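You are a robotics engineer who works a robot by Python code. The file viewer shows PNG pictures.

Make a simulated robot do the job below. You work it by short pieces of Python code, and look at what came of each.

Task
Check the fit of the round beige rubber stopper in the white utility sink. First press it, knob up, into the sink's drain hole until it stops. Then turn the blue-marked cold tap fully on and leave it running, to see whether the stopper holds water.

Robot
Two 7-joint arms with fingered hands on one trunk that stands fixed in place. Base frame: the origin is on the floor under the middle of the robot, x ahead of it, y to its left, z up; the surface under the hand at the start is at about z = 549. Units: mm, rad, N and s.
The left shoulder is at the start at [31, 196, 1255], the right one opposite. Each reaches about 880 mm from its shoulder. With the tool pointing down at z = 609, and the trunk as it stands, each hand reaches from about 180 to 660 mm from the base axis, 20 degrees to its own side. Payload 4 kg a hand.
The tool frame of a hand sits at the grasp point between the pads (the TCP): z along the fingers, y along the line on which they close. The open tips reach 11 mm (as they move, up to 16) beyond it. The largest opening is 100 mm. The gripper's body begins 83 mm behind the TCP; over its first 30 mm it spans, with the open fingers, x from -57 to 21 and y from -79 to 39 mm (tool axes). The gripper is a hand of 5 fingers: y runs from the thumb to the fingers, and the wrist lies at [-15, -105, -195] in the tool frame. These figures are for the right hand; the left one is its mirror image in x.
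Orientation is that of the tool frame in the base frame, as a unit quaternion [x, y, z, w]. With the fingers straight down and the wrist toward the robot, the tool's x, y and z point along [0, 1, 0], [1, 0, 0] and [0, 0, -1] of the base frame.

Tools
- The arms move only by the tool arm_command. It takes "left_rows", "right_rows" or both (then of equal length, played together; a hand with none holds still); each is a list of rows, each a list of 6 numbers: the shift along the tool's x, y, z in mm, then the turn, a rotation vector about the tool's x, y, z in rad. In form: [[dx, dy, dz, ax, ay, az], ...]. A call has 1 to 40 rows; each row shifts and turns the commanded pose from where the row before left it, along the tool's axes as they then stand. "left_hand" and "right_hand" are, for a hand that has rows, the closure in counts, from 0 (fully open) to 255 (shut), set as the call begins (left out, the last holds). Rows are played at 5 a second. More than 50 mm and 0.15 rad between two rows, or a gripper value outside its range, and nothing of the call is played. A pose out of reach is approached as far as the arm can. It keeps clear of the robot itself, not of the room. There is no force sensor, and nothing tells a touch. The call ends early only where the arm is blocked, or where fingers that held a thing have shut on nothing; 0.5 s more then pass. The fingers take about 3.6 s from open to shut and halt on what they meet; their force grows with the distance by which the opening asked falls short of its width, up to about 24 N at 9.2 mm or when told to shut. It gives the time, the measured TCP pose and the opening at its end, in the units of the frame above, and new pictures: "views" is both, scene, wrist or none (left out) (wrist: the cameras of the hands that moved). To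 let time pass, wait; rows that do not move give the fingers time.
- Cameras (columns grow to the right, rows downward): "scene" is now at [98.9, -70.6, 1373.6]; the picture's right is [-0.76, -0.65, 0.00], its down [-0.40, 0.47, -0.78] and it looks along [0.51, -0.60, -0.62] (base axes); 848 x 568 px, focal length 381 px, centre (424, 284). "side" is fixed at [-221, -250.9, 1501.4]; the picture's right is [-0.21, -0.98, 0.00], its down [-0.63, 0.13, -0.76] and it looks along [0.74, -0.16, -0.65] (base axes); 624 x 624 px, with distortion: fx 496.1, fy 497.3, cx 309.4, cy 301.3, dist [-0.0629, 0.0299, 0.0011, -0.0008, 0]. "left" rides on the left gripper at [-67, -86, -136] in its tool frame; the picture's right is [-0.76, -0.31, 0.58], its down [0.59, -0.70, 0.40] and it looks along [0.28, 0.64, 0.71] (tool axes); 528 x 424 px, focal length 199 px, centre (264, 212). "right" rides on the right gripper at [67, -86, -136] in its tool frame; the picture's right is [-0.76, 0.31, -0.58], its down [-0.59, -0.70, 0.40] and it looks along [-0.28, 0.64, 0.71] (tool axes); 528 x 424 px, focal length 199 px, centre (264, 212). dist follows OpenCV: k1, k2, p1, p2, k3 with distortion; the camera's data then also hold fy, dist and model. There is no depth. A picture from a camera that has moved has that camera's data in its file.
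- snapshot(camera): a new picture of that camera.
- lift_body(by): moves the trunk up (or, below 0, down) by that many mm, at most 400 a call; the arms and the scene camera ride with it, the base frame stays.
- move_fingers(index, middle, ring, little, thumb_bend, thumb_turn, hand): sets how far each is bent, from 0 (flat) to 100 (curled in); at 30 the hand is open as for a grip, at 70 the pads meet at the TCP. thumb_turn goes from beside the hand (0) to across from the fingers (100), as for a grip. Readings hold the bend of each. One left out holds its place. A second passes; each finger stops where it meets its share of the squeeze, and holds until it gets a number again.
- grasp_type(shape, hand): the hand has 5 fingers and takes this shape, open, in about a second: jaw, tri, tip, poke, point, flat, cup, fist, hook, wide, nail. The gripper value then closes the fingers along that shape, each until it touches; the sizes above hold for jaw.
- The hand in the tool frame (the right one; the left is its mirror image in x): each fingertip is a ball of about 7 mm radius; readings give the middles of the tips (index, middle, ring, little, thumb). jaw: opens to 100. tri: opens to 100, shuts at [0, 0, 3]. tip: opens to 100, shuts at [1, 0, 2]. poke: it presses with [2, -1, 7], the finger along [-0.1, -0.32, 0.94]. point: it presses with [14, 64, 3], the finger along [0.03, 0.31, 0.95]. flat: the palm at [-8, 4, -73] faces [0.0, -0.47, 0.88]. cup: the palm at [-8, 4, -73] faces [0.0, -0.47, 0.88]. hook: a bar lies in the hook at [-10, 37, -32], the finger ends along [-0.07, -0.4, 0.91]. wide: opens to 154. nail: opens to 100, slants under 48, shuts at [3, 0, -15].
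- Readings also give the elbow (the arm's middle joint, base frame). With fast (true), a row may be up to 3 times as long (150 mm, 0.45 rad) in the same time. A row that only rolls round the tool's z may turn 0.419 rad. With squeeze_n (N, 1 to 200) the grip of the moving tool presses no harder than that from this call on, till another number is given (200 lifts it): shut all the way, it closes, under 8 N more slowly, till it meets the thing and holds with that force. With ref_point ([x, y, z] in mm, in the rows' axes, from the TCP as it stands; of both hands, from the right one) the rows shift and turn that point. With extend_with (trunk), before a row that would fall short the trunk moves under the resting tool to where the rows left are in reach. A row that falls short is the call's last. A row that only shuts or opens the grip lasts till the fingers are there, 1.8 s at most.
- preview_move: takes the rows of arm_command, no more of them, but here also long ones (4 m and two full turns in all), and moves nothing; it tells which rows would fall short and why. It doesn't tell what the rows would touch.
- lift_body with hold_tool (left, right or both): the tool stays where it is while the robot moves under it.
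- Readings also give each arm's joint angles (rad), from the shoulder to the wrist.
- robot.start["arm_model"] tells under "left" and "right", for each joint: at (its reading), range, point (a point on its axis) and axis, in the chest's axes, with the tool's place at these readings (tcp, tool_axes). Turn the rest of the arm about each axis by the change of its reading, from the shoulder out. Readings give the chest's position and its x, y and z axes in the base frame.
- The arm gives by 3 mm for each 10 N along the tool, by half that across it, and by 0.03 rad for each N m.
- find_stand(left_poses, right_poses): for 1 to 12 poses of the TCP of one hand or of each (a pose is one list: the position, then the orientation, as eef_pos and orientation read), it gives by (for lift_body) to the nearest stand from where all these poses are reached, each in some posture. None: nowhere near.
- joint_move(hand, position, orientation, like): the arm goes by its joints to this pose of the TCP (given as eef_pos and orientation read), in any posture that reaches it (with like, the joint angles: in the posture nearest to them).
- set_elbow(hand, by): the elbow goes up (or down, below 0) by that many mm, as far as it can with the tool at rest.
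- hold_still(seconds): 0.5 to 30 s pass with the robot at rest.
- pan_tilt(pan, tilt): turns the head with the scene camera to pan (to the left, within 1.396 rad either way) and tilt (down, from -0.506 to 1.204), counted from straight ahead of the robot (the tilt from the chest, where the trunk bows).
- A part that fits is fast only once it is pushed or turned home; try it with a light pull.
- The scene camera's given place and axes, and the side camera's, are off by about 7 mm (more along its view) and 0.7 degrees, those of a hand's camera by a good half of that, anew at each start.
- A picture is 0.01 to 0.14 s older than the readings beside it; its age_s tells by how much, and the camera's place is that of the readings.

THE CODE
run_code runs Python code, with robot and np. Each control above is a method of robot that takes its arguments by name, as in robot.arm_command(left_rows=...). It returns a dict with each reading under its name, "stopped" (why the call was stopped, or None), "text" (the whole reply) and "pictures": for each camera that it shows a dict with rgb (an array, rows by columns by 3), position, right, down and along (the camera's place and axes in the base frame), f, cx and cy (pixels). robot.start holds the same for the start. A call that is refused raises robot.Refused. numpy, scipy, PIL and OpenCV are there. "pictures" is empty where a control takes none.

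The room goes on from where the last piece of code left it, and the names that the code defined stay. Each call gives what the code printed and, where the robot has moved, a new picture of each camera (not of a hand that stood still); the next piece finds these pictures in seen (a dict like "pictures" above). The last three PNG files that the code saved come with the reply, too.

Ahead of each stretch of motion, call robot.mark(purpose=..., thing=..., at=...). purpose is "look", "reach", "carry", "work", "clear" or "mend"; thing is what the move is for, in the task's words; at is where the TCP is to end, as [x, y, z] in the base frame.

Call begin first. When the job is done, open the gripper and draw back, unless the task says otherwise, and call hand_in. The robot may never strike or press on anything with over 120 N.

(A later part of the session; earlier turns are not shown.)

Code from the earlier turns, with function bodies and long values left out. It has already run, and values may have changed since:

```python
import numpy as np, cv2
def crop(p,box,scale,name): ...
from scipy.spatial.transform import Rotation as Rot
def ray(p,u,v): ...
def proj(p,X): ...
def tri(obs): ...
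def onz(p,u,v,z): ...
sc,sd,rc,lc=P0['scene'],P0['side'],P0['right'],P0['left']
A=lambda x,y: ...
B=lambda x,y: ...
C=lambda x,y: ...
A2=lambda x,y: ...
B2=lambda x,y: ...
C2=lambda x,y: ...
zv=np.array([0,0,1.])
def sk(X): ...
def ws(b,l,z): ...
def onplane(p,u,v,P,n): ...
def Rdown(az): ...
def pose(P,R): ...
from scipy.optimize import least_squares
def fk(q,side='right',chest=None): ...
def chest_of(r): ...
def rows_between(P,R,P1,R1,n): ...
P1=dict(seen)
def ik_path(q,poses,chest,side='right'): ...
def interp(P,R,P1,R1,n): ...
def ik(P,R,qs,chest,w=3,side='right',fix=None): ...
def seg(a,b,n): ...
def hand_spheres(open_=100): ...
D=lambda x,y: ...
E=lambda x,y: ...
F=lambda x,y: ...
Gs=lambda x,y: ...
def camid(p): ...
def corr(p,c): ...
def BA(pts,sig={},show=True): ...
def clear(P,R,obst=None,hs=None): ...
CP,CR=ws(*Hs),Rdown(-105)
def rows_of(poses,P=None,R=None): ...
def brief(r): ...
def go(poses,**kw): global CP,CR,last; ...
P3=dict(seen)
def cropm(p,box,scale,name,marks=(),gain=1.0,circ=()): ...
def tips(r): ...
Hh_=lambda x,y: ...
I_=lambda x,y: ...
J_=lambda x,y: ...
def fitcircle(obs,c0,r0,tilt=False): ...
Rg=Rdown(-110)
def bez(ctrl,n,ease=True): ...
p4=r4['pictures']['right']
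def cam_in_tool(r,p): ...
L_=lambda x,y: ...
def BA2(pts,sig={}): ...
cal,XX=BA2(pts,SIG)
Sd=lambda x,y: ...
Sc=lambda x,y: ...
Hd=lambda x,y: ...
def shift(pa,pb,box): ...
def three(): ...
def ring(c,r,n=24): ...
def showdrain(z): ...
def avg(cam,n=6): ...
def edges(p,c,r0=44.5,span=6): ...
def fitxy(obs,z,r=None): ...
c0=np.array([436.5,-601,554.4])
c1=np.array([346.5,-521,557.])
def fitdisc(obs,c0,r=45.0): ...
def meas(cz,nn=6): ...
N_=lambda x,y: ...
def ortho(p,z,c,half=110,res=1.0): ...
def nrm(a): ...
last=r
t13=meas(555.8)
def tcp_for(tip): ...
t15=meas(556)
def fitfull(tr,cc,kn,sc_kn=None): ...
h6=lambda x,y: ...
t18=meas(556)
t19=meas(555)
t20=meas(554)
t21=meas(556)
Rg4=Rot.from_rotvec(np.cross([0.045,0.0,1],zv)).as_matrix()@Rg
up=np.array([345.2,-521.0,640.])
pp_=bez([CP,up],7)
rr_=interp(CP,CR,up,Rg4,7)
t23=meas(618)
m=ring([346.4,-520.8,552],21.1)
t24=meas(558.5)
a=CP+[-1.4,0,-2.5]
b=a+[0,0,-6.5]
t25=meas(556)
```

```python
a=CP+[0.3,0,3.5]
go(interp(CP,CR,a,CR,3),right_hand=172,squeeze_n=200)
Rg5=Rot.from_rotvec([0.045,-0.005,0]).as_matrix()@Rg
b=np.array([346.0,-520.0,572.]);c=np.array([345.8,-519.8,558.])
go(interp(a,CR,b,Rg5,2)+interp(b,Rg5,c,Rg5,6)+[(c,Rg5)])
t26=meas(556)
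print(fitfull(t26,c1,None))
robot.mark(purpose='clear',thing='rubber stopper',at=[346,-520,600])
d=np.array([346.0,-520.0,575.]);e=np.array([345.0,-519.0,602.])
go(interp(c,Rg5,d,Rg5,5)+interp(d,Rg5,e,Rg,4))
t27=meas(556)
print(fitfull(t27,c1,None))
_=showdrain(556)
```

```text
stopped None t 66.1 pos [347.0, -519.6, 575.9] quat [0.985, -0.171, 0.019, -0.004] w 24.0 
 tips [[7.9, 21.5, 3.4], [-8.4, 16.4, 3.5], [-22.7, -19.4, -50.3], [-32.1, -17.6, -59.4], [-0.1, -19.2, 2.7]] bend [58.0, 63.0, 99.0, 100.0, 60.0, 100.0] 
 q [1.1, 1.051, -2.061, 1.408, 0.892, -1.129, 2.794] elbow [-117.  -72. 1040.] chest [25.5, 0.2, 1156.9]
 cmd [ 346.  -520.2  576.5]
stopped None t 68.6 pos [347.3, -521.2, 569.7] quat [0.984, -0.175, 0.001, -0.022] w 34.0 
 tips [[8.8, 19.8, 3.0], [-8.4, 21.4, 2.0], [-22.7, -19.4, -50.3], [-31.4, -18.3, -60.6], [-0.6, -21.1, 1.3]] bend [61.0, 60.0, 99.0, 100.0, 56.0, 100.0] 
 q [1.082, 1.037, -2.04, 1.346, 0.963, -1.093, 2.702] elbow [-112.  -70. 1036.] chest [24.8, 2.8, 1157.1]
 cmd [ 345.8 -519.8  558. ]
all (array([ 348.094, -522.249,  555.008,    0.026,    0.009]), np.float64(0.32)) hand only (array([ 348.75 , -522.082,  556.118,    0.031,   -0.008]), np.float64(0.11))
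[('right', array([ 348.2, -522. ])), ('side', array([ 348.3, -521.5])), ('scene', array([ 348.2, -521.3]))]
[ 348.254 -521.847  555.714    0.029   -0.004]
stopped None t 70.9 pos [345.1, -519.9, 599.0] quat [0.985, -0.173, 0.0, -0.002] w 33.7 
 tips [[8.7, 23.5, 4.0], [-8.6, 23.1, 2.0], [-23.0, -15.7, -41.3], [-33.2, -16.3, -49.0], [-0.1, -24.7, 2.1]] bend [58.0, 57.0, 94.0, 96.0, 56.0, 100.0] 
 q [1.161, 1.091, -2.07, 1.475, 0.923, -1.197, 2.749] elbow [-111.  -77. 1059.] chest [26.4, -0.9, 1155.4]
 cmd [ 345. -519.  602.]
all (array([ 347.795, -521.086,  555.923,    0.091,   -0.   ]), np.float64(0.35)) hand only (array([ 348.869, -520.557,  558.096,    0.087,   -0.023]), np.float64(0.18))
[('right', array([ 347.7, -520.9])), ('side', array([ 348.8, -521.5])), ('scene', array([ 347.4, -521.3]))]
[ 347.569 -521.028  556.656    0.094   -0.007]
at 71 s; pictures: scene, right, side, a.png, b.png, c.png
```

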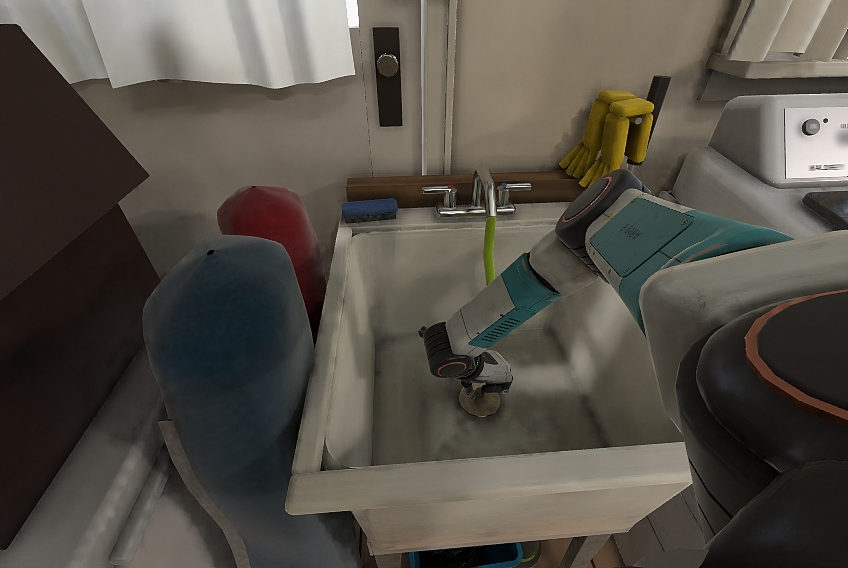

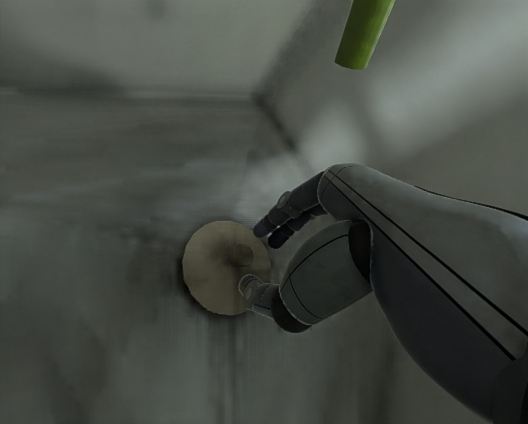

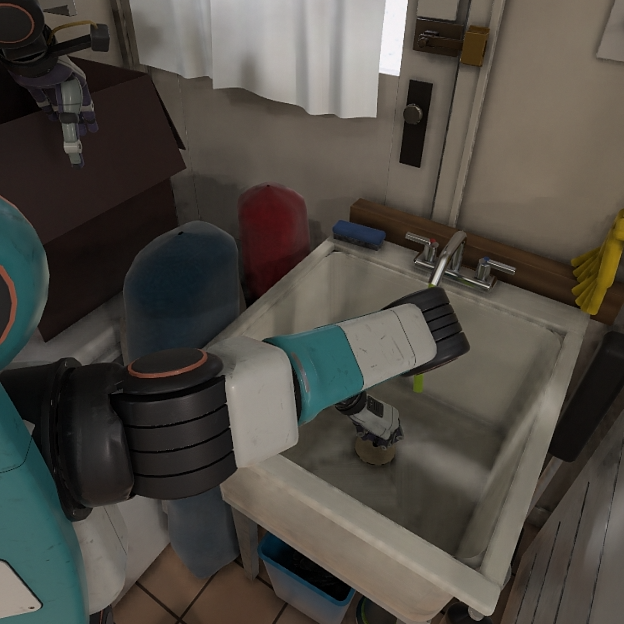

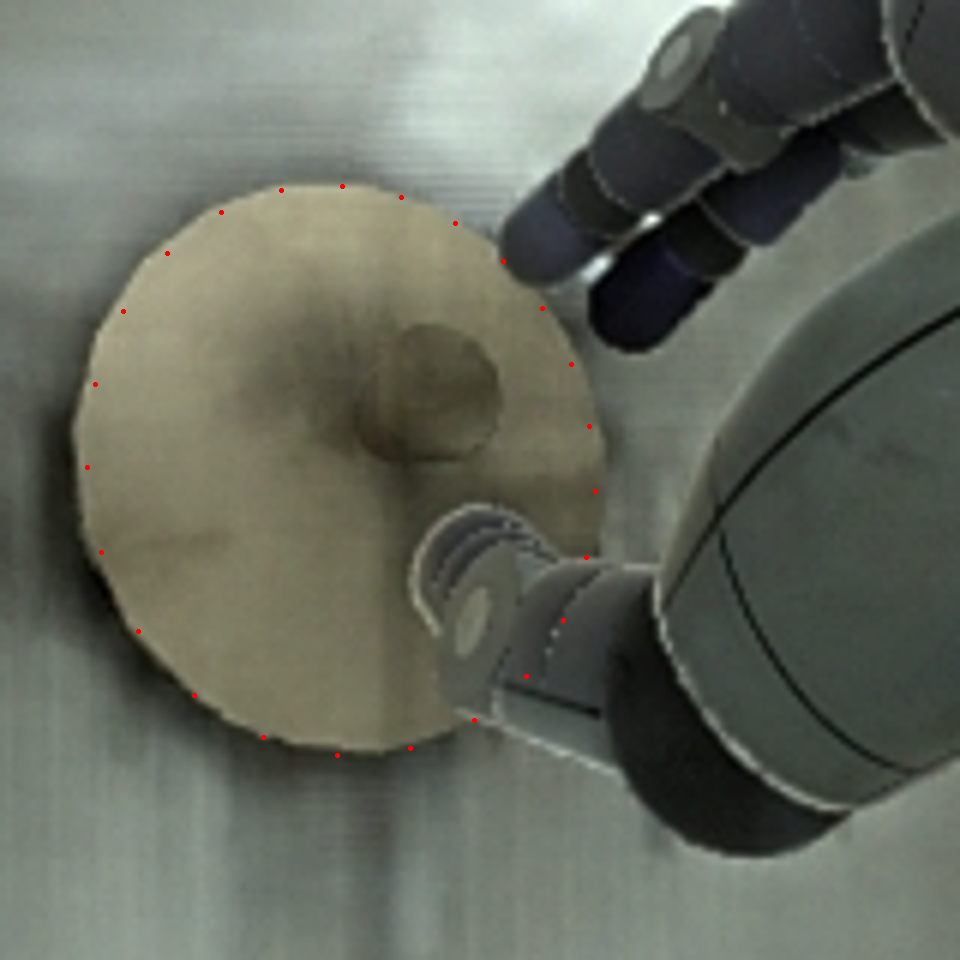

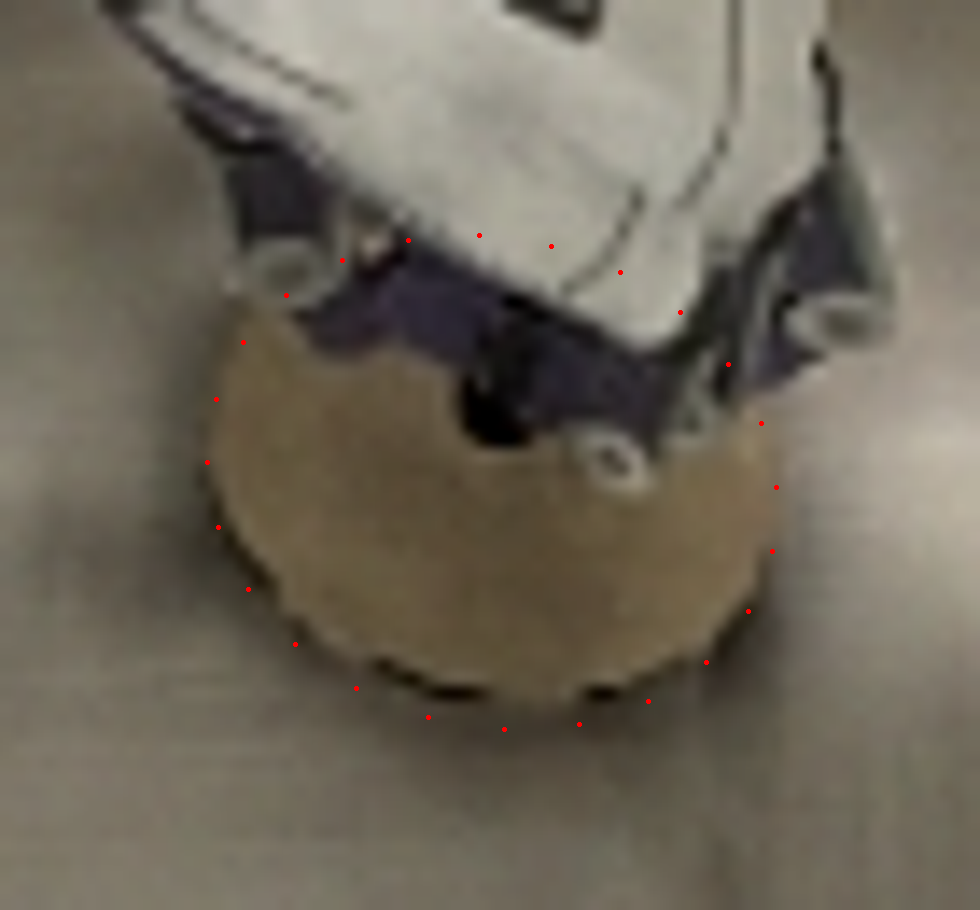

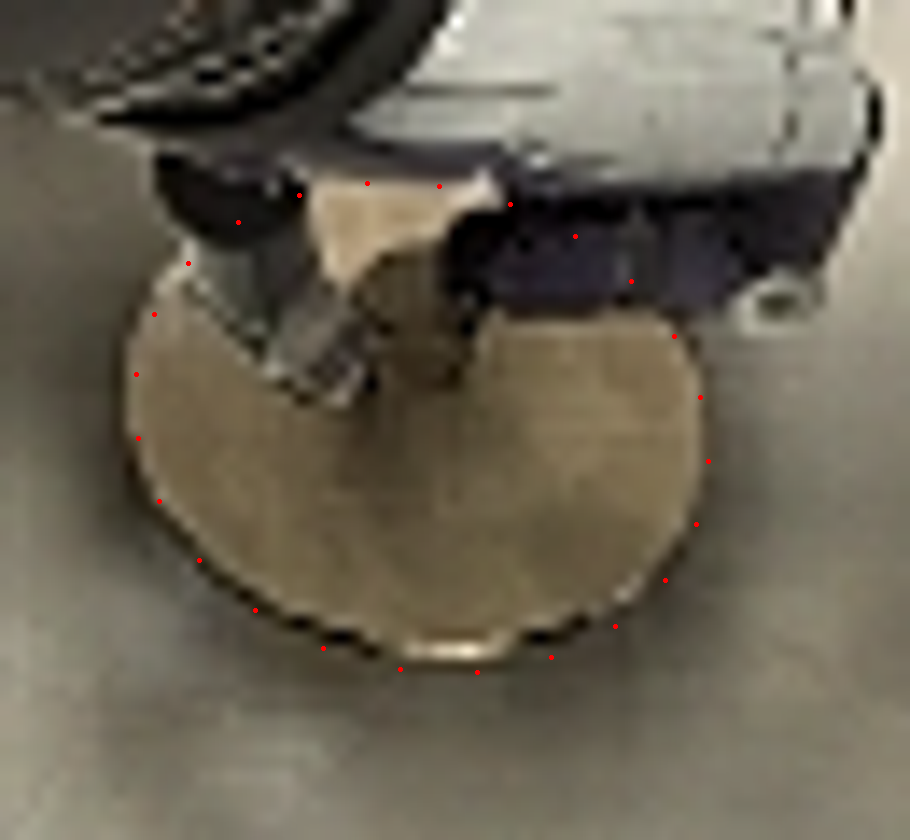

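```python
def fit3(tr,cc,ext,hk=26.0):
    obs=sum([edges(p,cc) for p in tr],[]);cs={id(p):cal(p) for p in tr}
    rr={'right':44.8,'side':45.4,'scene':45.6};A_=np.linspace(0,6.283,48)
    def f(x):
        n=np.array([x[3],x[4],1.]);n/=np.linalg.norm(n);e=[]
        for p,u,v in obs:
            c=x[:3]+(x[5:8] if p is tr[0] else 0)
            e.append((np.linalg.norm(onplane(cs[id(p)],u,v,c,n)-c)-rr[camid(p)])*p['f']/np.linalg.norm(c-p['position']))
        e=np.array(e);e=np.sign(e)*np.sqrt(np.log1p((e/0.4)**2))*0.6
        u=np.cross(n,[1,0,0]);u/=np.linalg.norm(u);v=np.cross(n,u)
        uv=np.array([proj(cs[id(tr[0])],x[:3]+x[5:8]+hk*n+x[8]*(np.cos(a)*u+np.sin(a)*v)) for a in A_])
        k=(np.array([uv[:,1].min(),uv[:,1].max(),uv[:,0].max()])-ext)/0.35
        return np.r_[e,k,x[5:8]/0.8,(x[8]-9.7)/0.3]
    s=least_squares(f,np.r_[cc,0,0,0,0,0,9.7],x_scale=[1,1,1,.02,.02,1,1,1,.3]);return s.x[:5],round(float(np.degrees(np.hypot(*s.x[3:5]))),1),s.x[8].round(1)
e6=lambda t,b,r:np.array([190+t/6,190+b/6,170+r/6])
for hk in (26,):
    print('start',fit3((p4,sd,P1['scene']),c0,np.array([190+369/7,190+548/7,190+569/7]),hk),fit3((P3['right'],sd,P1['scene']),c0,np.array([178+266/13,178+486/13,168+784/13]),hk))
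    for k,t_,ex in (('13',t13,(336,470,459)),('15',t15,(323,458,527)),('18',t18,(349,481,516)),('19',t19,(301,460,661)),('20',t20,(312,472,655)),('21',t21,(330,466,541)),('27',t27,(324,462,501))):
        print(k,fit3(t_,c1 if k!='13' else np.array([349,-524,556.]),e6(*ex),hk))
```

```text
start (array([ 436.501, -600.913,  553.298,    0.001,    0.014]), 0.8, np.float64(10.1)) (array([ 436.832, -601.275,  552.795,    0.   ,    0.015]), 0.8, np.float64(10.2))
13 (array([ 349.106, -523.774,  557.489,    0.032,   -0.047]), 3.3, np.float64(9.9))
15 (array([ 345.789, -521.642,  556.188,   -0.02 ,   -0.064]), 3.8, np.float64(9.9))
18 (array([ 345.898, -521.275,  558.059,   -0.016,   -0.068]), 4.0, np.float64(9.9))
19 (array([ 346.145, -522.117,  555.804,   -0.002,    0.035]), 2.0, np.float64(10.1))
20 (array([ 345.502, -521.831,  556.937,   -0.   ,   -0.   ]), 0.0, np.float64(10.0))
21 (array([ 345.533, -521.858,  556.582,    0.015,   -0.068]), 4.0, np.float64(10.0))
27 (array([ 347.516, -520.763,  557.294,    0.081,   -0.028]), 4.9, np.float64(9.9))
at 71 s; pictures: none, as the robot has not moved
```

```python
robot.mark(purpose='work',thing='rubber stopper',at=[346,-521,570])
Rg6=Rot.from_rotvec([0.055,-0.012,0]).as_matrix()@Rg
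a=np.array([347.2,-521.0,576.]);b=np.array([347.0,-521.0,569.3]);c=np.array([344.4,-521.6,569.3])
go(interp(CP,CR,a,Rg6,4)+interp(a,Rg6,b,Rg6,3)+interp(b,Rg6,c,Rg6,3))
t28=meas(556.3)
print(fitfull(t28,c1,None))
_=showdrain(556.3)
```

```text
stopped None t 73.6 pos [346.1, -522.0, 570.3] quat [0.985, -0.173, 0.001, -0.027] w 31.5 
 tips [[8.7, 23.5, 4.0], [-9.2, 21.5, 4.0], [-23.0, -15.7, -41.3], [-33.2, -16.3, -49.0], [-0.5, -25.4, 2.2]] bend [58.0, 58.0, 94.0, 96.0, 58.0, 100.0] 
 q [1.091, 1.051, -2.047, 1.365, 0.96, -1.084, 2.705] elbow [-116.  -74. 1042.] chest [26.2, -0.4, 1155.5]
 cmd [ 344.4 -521.6  569.3]
all (array([ 348.048, -520.936,  556.266,   -0.056,   -0.004]), np.float64(0.21)) hand only (array([ 348.416, -520.603,  557.062,   -0.061,   -0.001]), np.float64(0.21))
[('right', array([ 348., -521.])), ('side', array([ 346.9, -521.2])), ('scene', array([ 347.5, -520.5]))]
[ 348.106 -520.994  556.979   -0.042   -0.006]
at 74 s; pictures: scene, right, side, a.png, b.png, c.png
```

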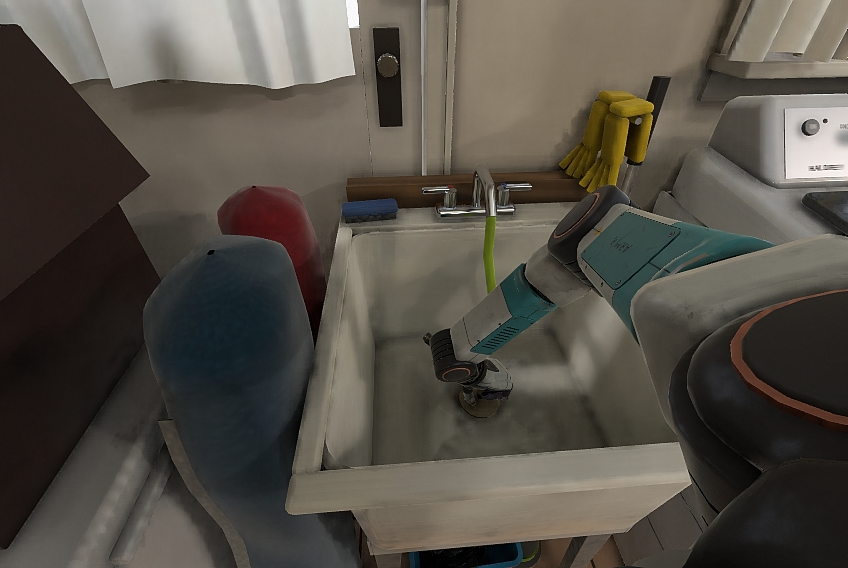

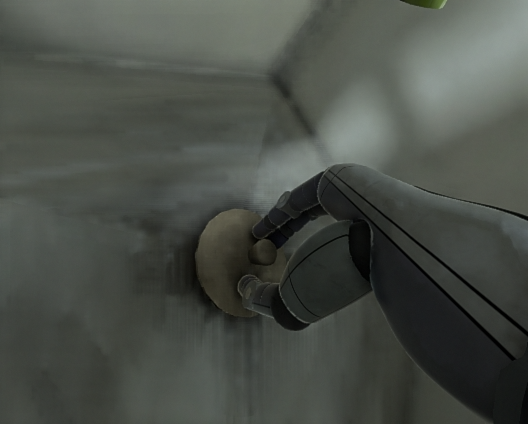

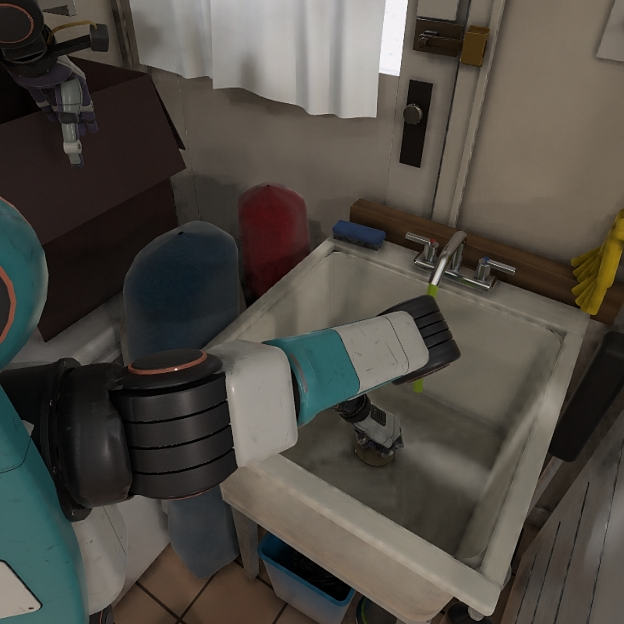

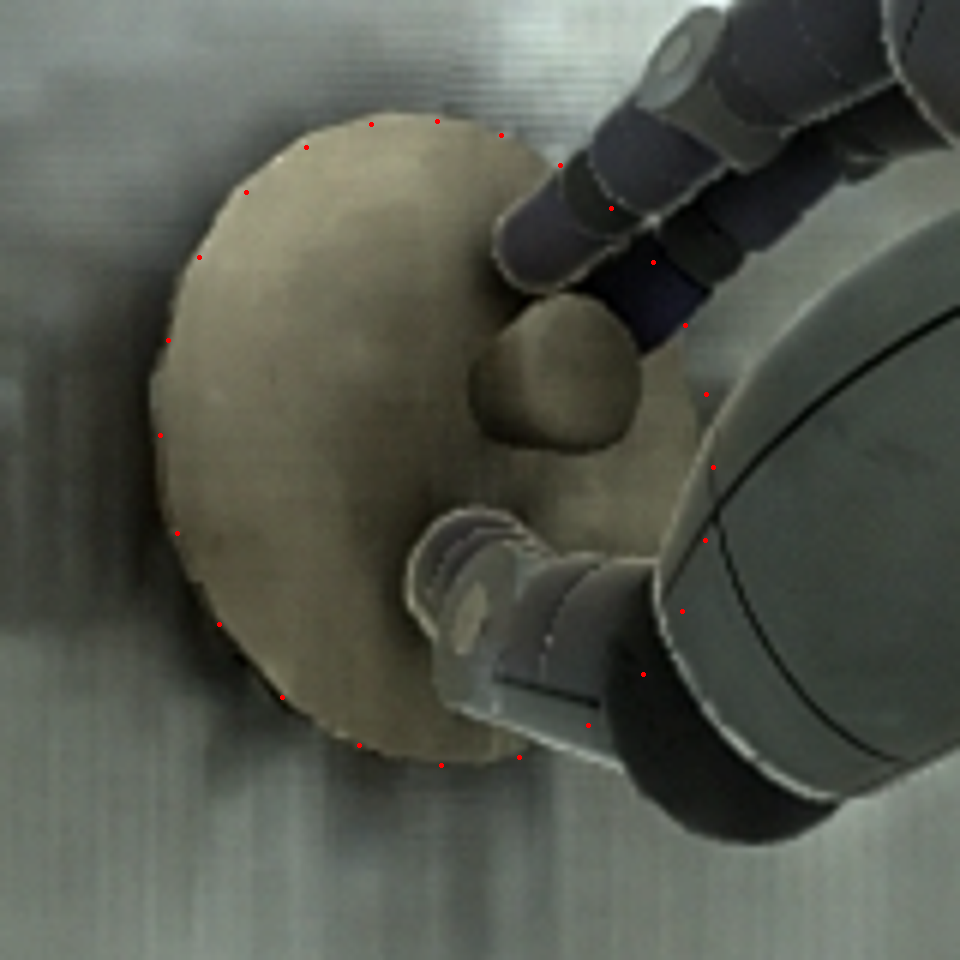

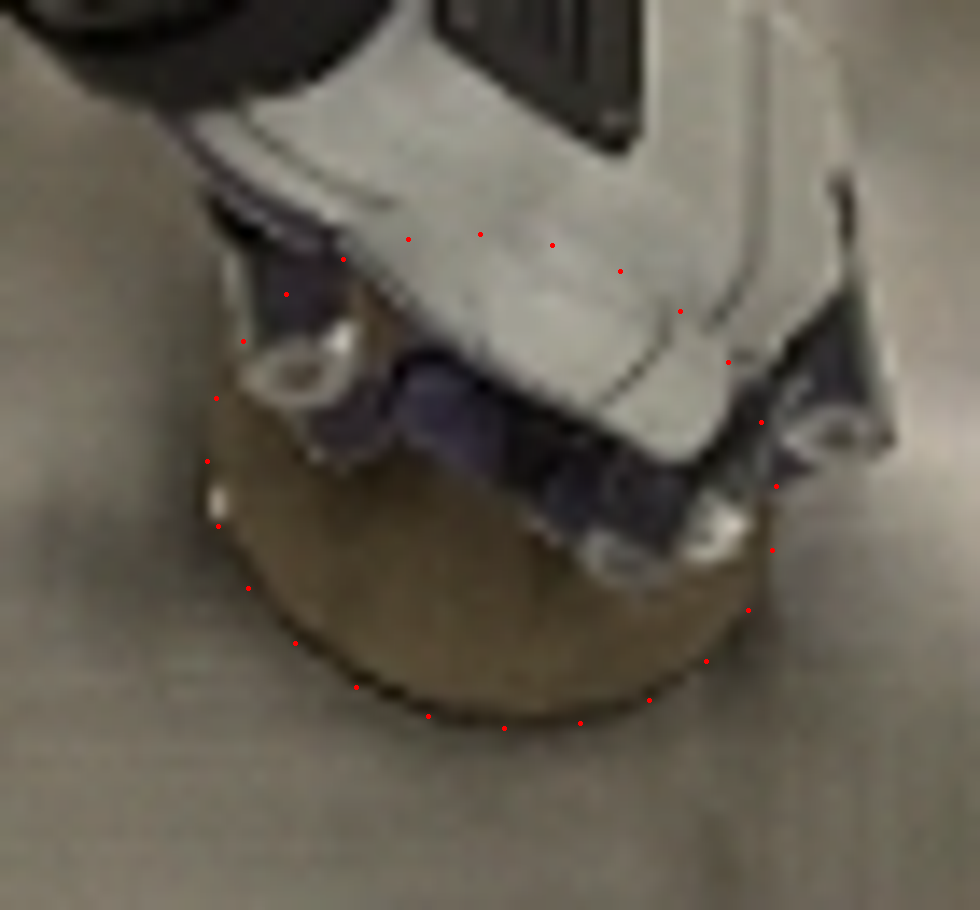

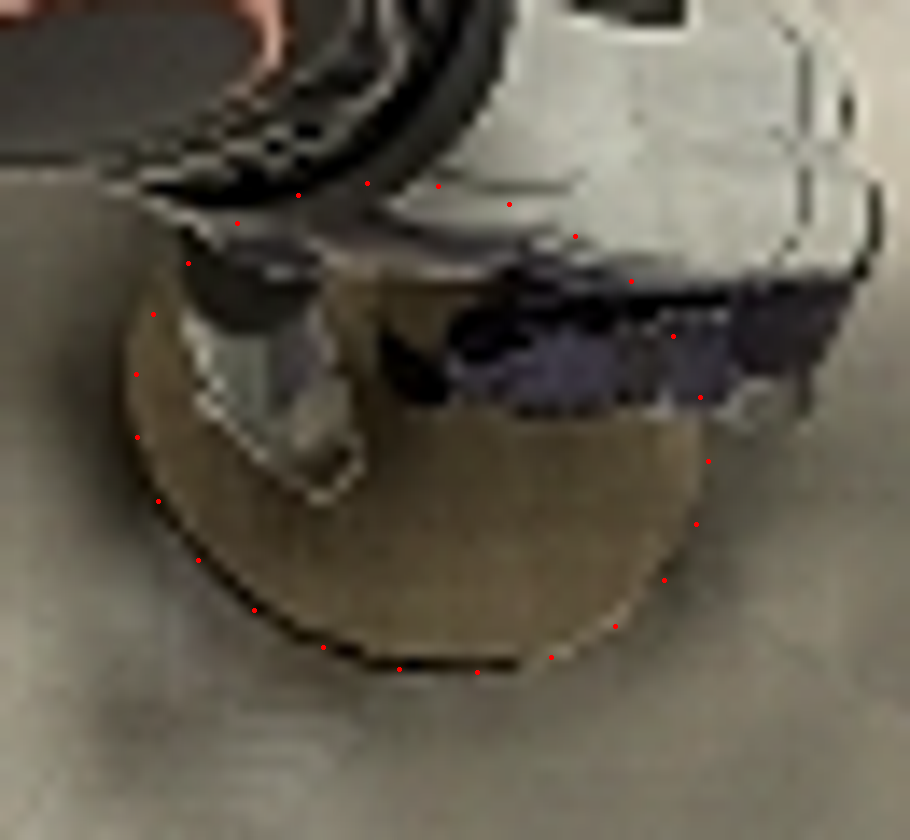

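```python
c=CP+[-3.0,-0.8,0]
go(interp(CP,CR,c,CR,3))
t29=meas(556.3)
print(fitfull(t29,c1,None))
```

```text
stopped None t 74.6 pos [343.4, -521.7, 570.1] quat [0.985, -0.173, 0.003, -0.028] w 34.2 
 tips [[7.9, 24.4, 4.2], [-9.2, 24.5, 4.0], [-23.0, -15.7, -41.3], [-33.2, -16.3, -49.0], [-0.5, -25.4, 2.2]] bend [57.0, 56.0, 94.0, 96.0, 56.0, 100.0] 
 q [1.087, 1.056, -2.047, 1.372, 0.953, -1.082, 2.71] elbow [-114.  -74. 1039.] chest [26.3, -0.5, 1155.5]
 cmd [ 341.4 -522.4  569.3]
all (array([ 348.003, -521.767,  555.515,   -0.032,   -0.007]), np.float64(0.22)) hand only (array([ 348.809, -521.227,  557.864,   -0.052,   -0.034]), np.float64(0.11))
[('right', array([ 348.3, -521.6])), ('side', array([ 346.6, -521.8])), ('scene', array([ 347.3, -520.7]))]
[ 348.307 -521.628  556.346   -0.051   -0.017]
at 75 s; pictures: scene, side
```

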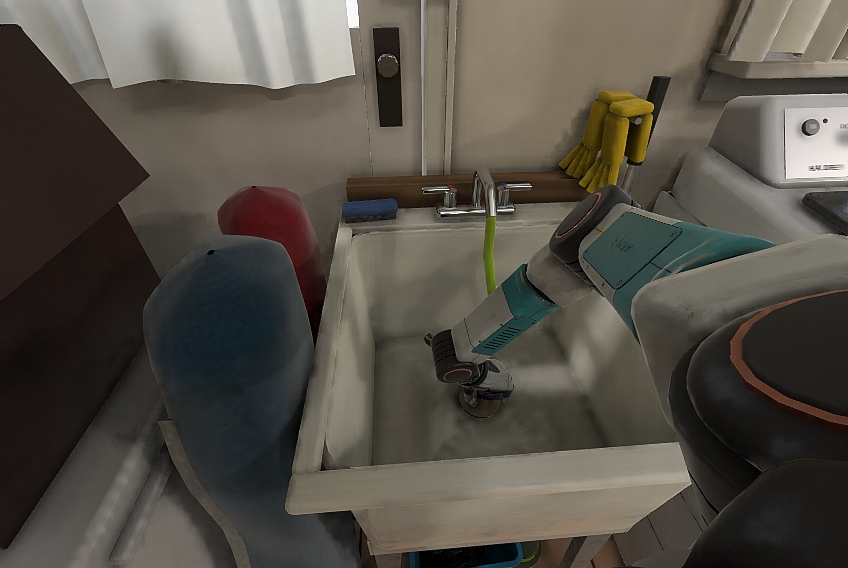

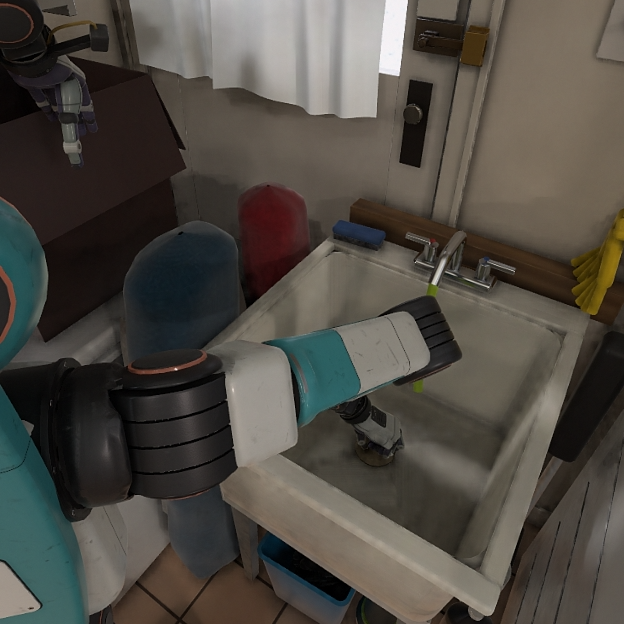

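```python
robot.mark(purpose='clear',thing='rubber stopper',at=[347,-521,579])
c=np.array([346.6,-521.0,579.])
pp_=bez([CP,CP+[1,0.3,6],c],4);rr_=interp(CP,CR,c,Rg,4)
go([(p,r_[1]) for p,r_ in zip(pp_,rr_)])
t30=meas(556.3)
print(fitfull(t30,c1,None))
_=showdrain(556.3)
```

```text
stopped stopped in row 1 (right hand): the held thing left the tool; the commanded pose is now the measured one t 75.7 pos [342.8, -522.6, 570.5] quat [0.985, -0.173, 0.003, -0.028] w 33.4 
 tips [[9.1, 24.0, 4.1], [-9.2, 24.5, 4.0], [-23.0, -15.7, -41.3], [-33.2, -16.3, -49.0], [-1.0, -24.0, 3.1]] bend [57.0, 56.0, 94.0, 96.0, 57.0, 100.0] 
 q [1.087, 1.058, -2.046, 1.375, 0.953, -1.082, 2.71] elbow [-114.  -74. 1039.] chest [26.3, -0.8, 1155.4]
 cmd [ 346.6 -521.   579. ]
all (array([ 348.418, -521.62 ,  555.543,   -0.072,    0.024]), np.float64(0.24)) hand only (array([ 348.702, -521.435,  555.668,   -0.069,    0.039]), np.float64(0.24))
[('right', array([ 348.4, -521.7])), ('side', array([ 346.6, -521.3])), ('scene', array([ 346.6, -520.4]))]
[ 348.58  -521.724  556.432   -0.074    0.02 ]
at 76 s; pictures: scene, right, side, a.png, b.png, c.png
```

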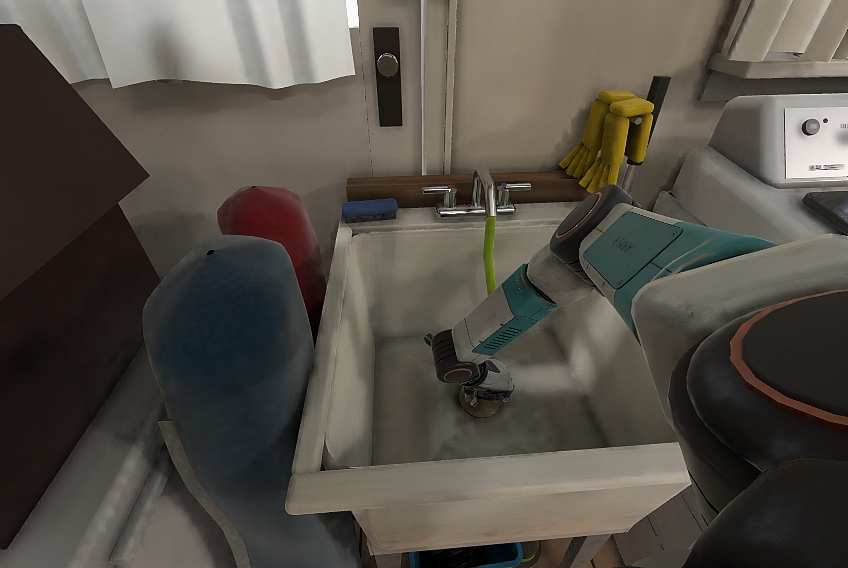

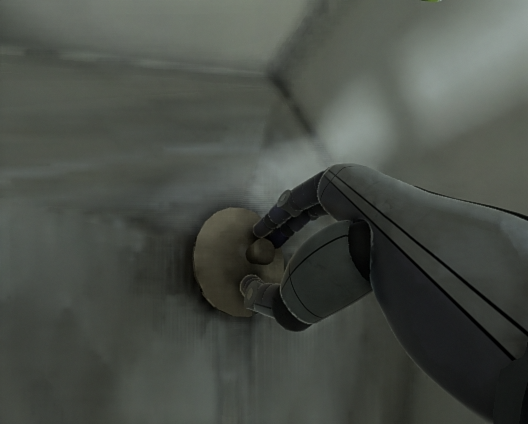

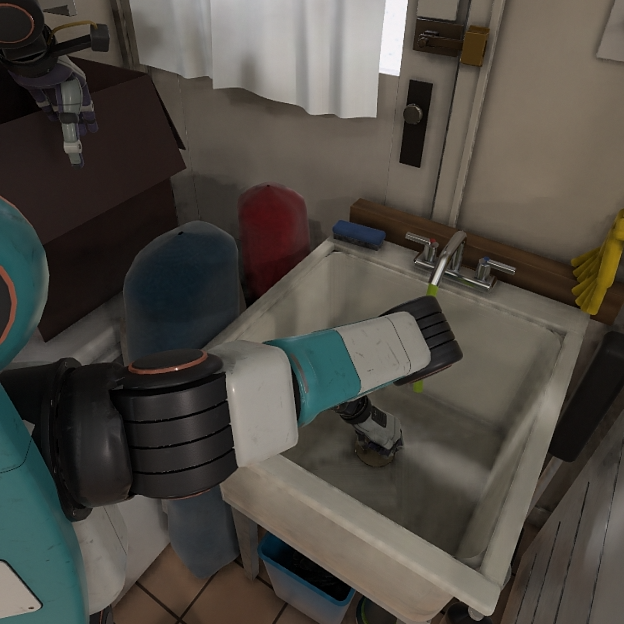

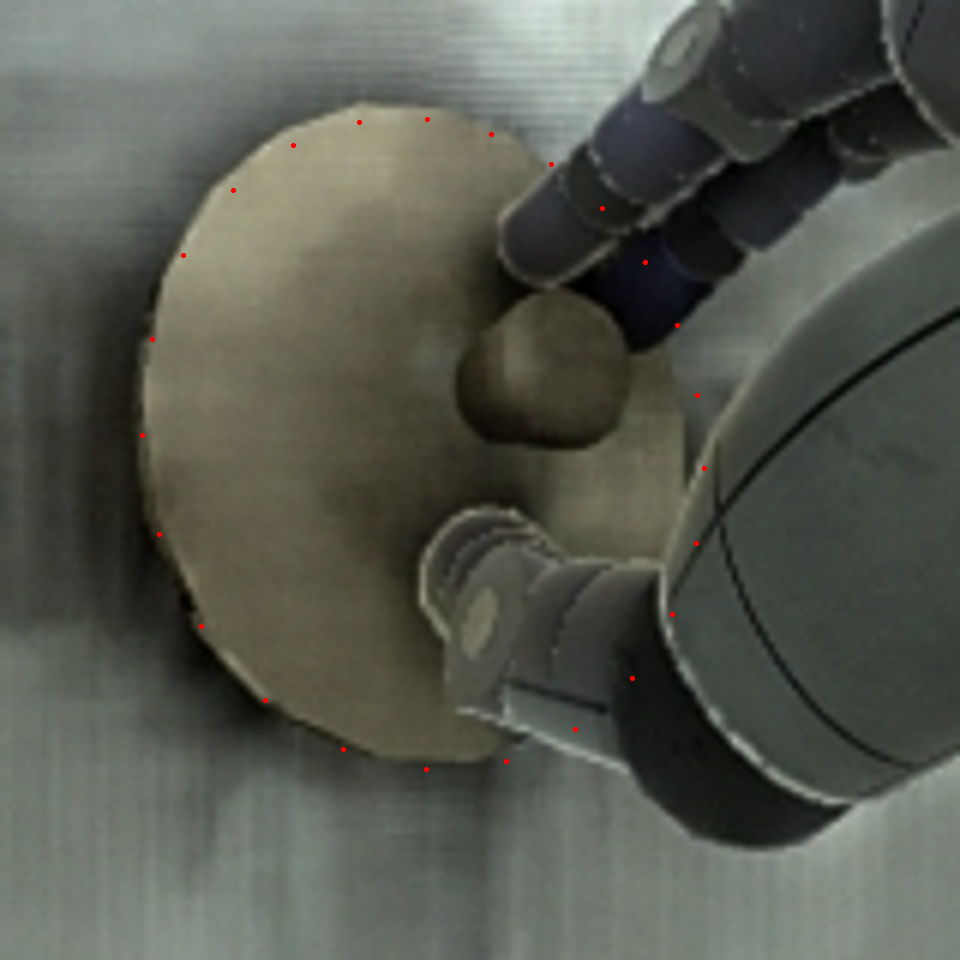

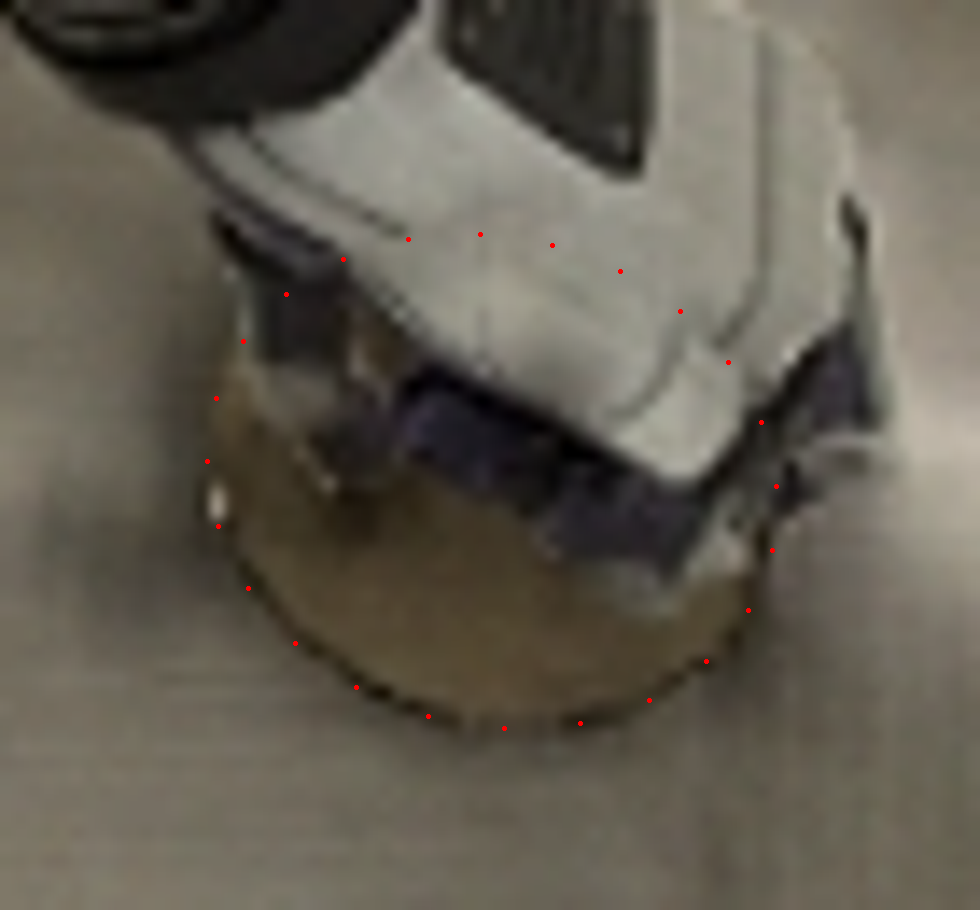

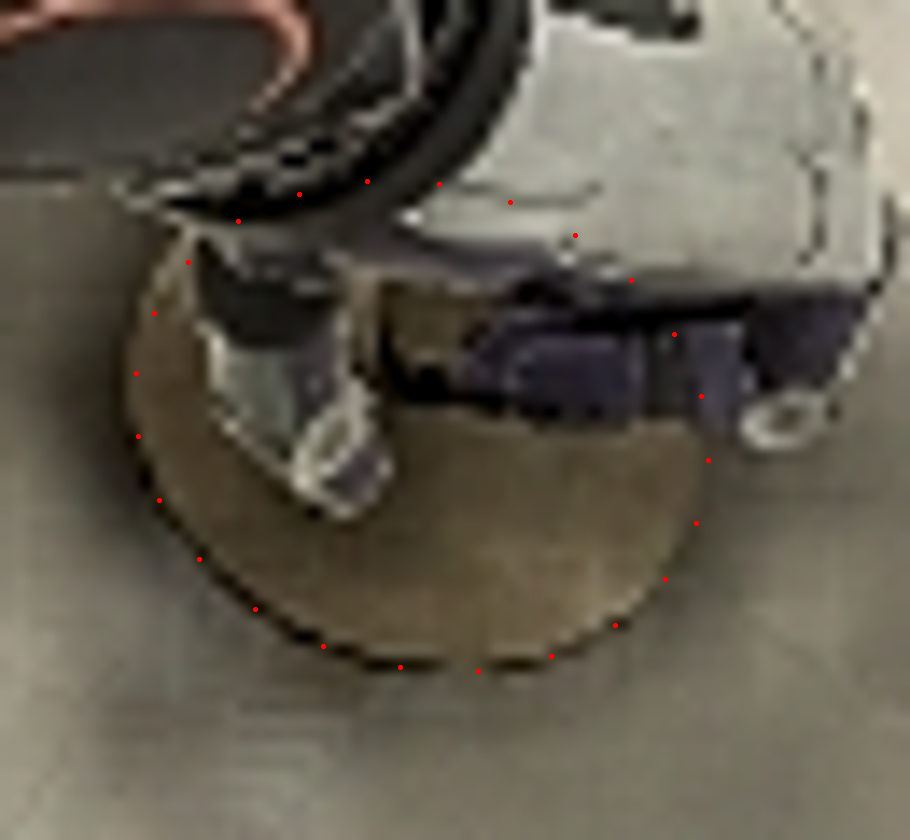

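```python
def sync(r):
    global CP,CR
    CP=np.array(r['right_eef_pos'],float);CR=Rot.from_quat(r['right_orientation']).as_matrix()
def go(poses,**kw):
    global CP,CR,last
    r=robot.arm_command(right_rows=rows_of(poses),**kw);CP,CR=poses[-1];last=r;brief(r);print(' cmd',CP.round(1))
    if r['stopped']: sync(r)
    return r
sync(last)
c=np.array([347.2,-521.0,579.])
pp_=bez([CP,CP+[1,0.3,6],c],4);rr_=interp(CP,CR,c,Rg,4)
go([(p,r_[1]) for p,r_ in zip(pp_,rr_)])
t31=meas(556.3)
print(fitfull(t31,c1,None))
_=showdrain(556.3)
```

```text
stopped None t 77.0 pos [348.1, -520.3, 580.2] quat [0.985, -0.172, -0.003, 0.001] w 33.8 
 tips [[8.8, 23.6, 3.9], [-8.1, 21.9, 2.6], [-23.0, -15.7, -41.3], [-33.2, -16.3, -49.0], [0.0, -23.9, 3.0]] bend [58.0, 58.0, 94.0, 96.0, 57.0, 100.0] 
 q [1.105, 1.04, -2.047, 1.386, 0.934, -1.164, 2.735] elbow [-115.  -68. 1037.] chest [26.4, -0.9, 1155.4]
 cmd [ 347.2 -521.   579. ]
all (array([ 348.35 , -521.634,  554.713,    0.073,   -0.009]), np.float64(0.27)) hand only (array([ 348.633, -521.39 ,  555.016,    0.077,    0.002]), np.float64(0.14))
[('right', array([ 348.4, -520.7])), ('side', array([ 348.5, -521.9])), ('scene', array([ 349.1, -521.6]))]
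[ 348.543 -521.823  555.61     0.074   -0.007]
at 78 s; pictures: scene, right, side, a.png, b.png, c.png
```

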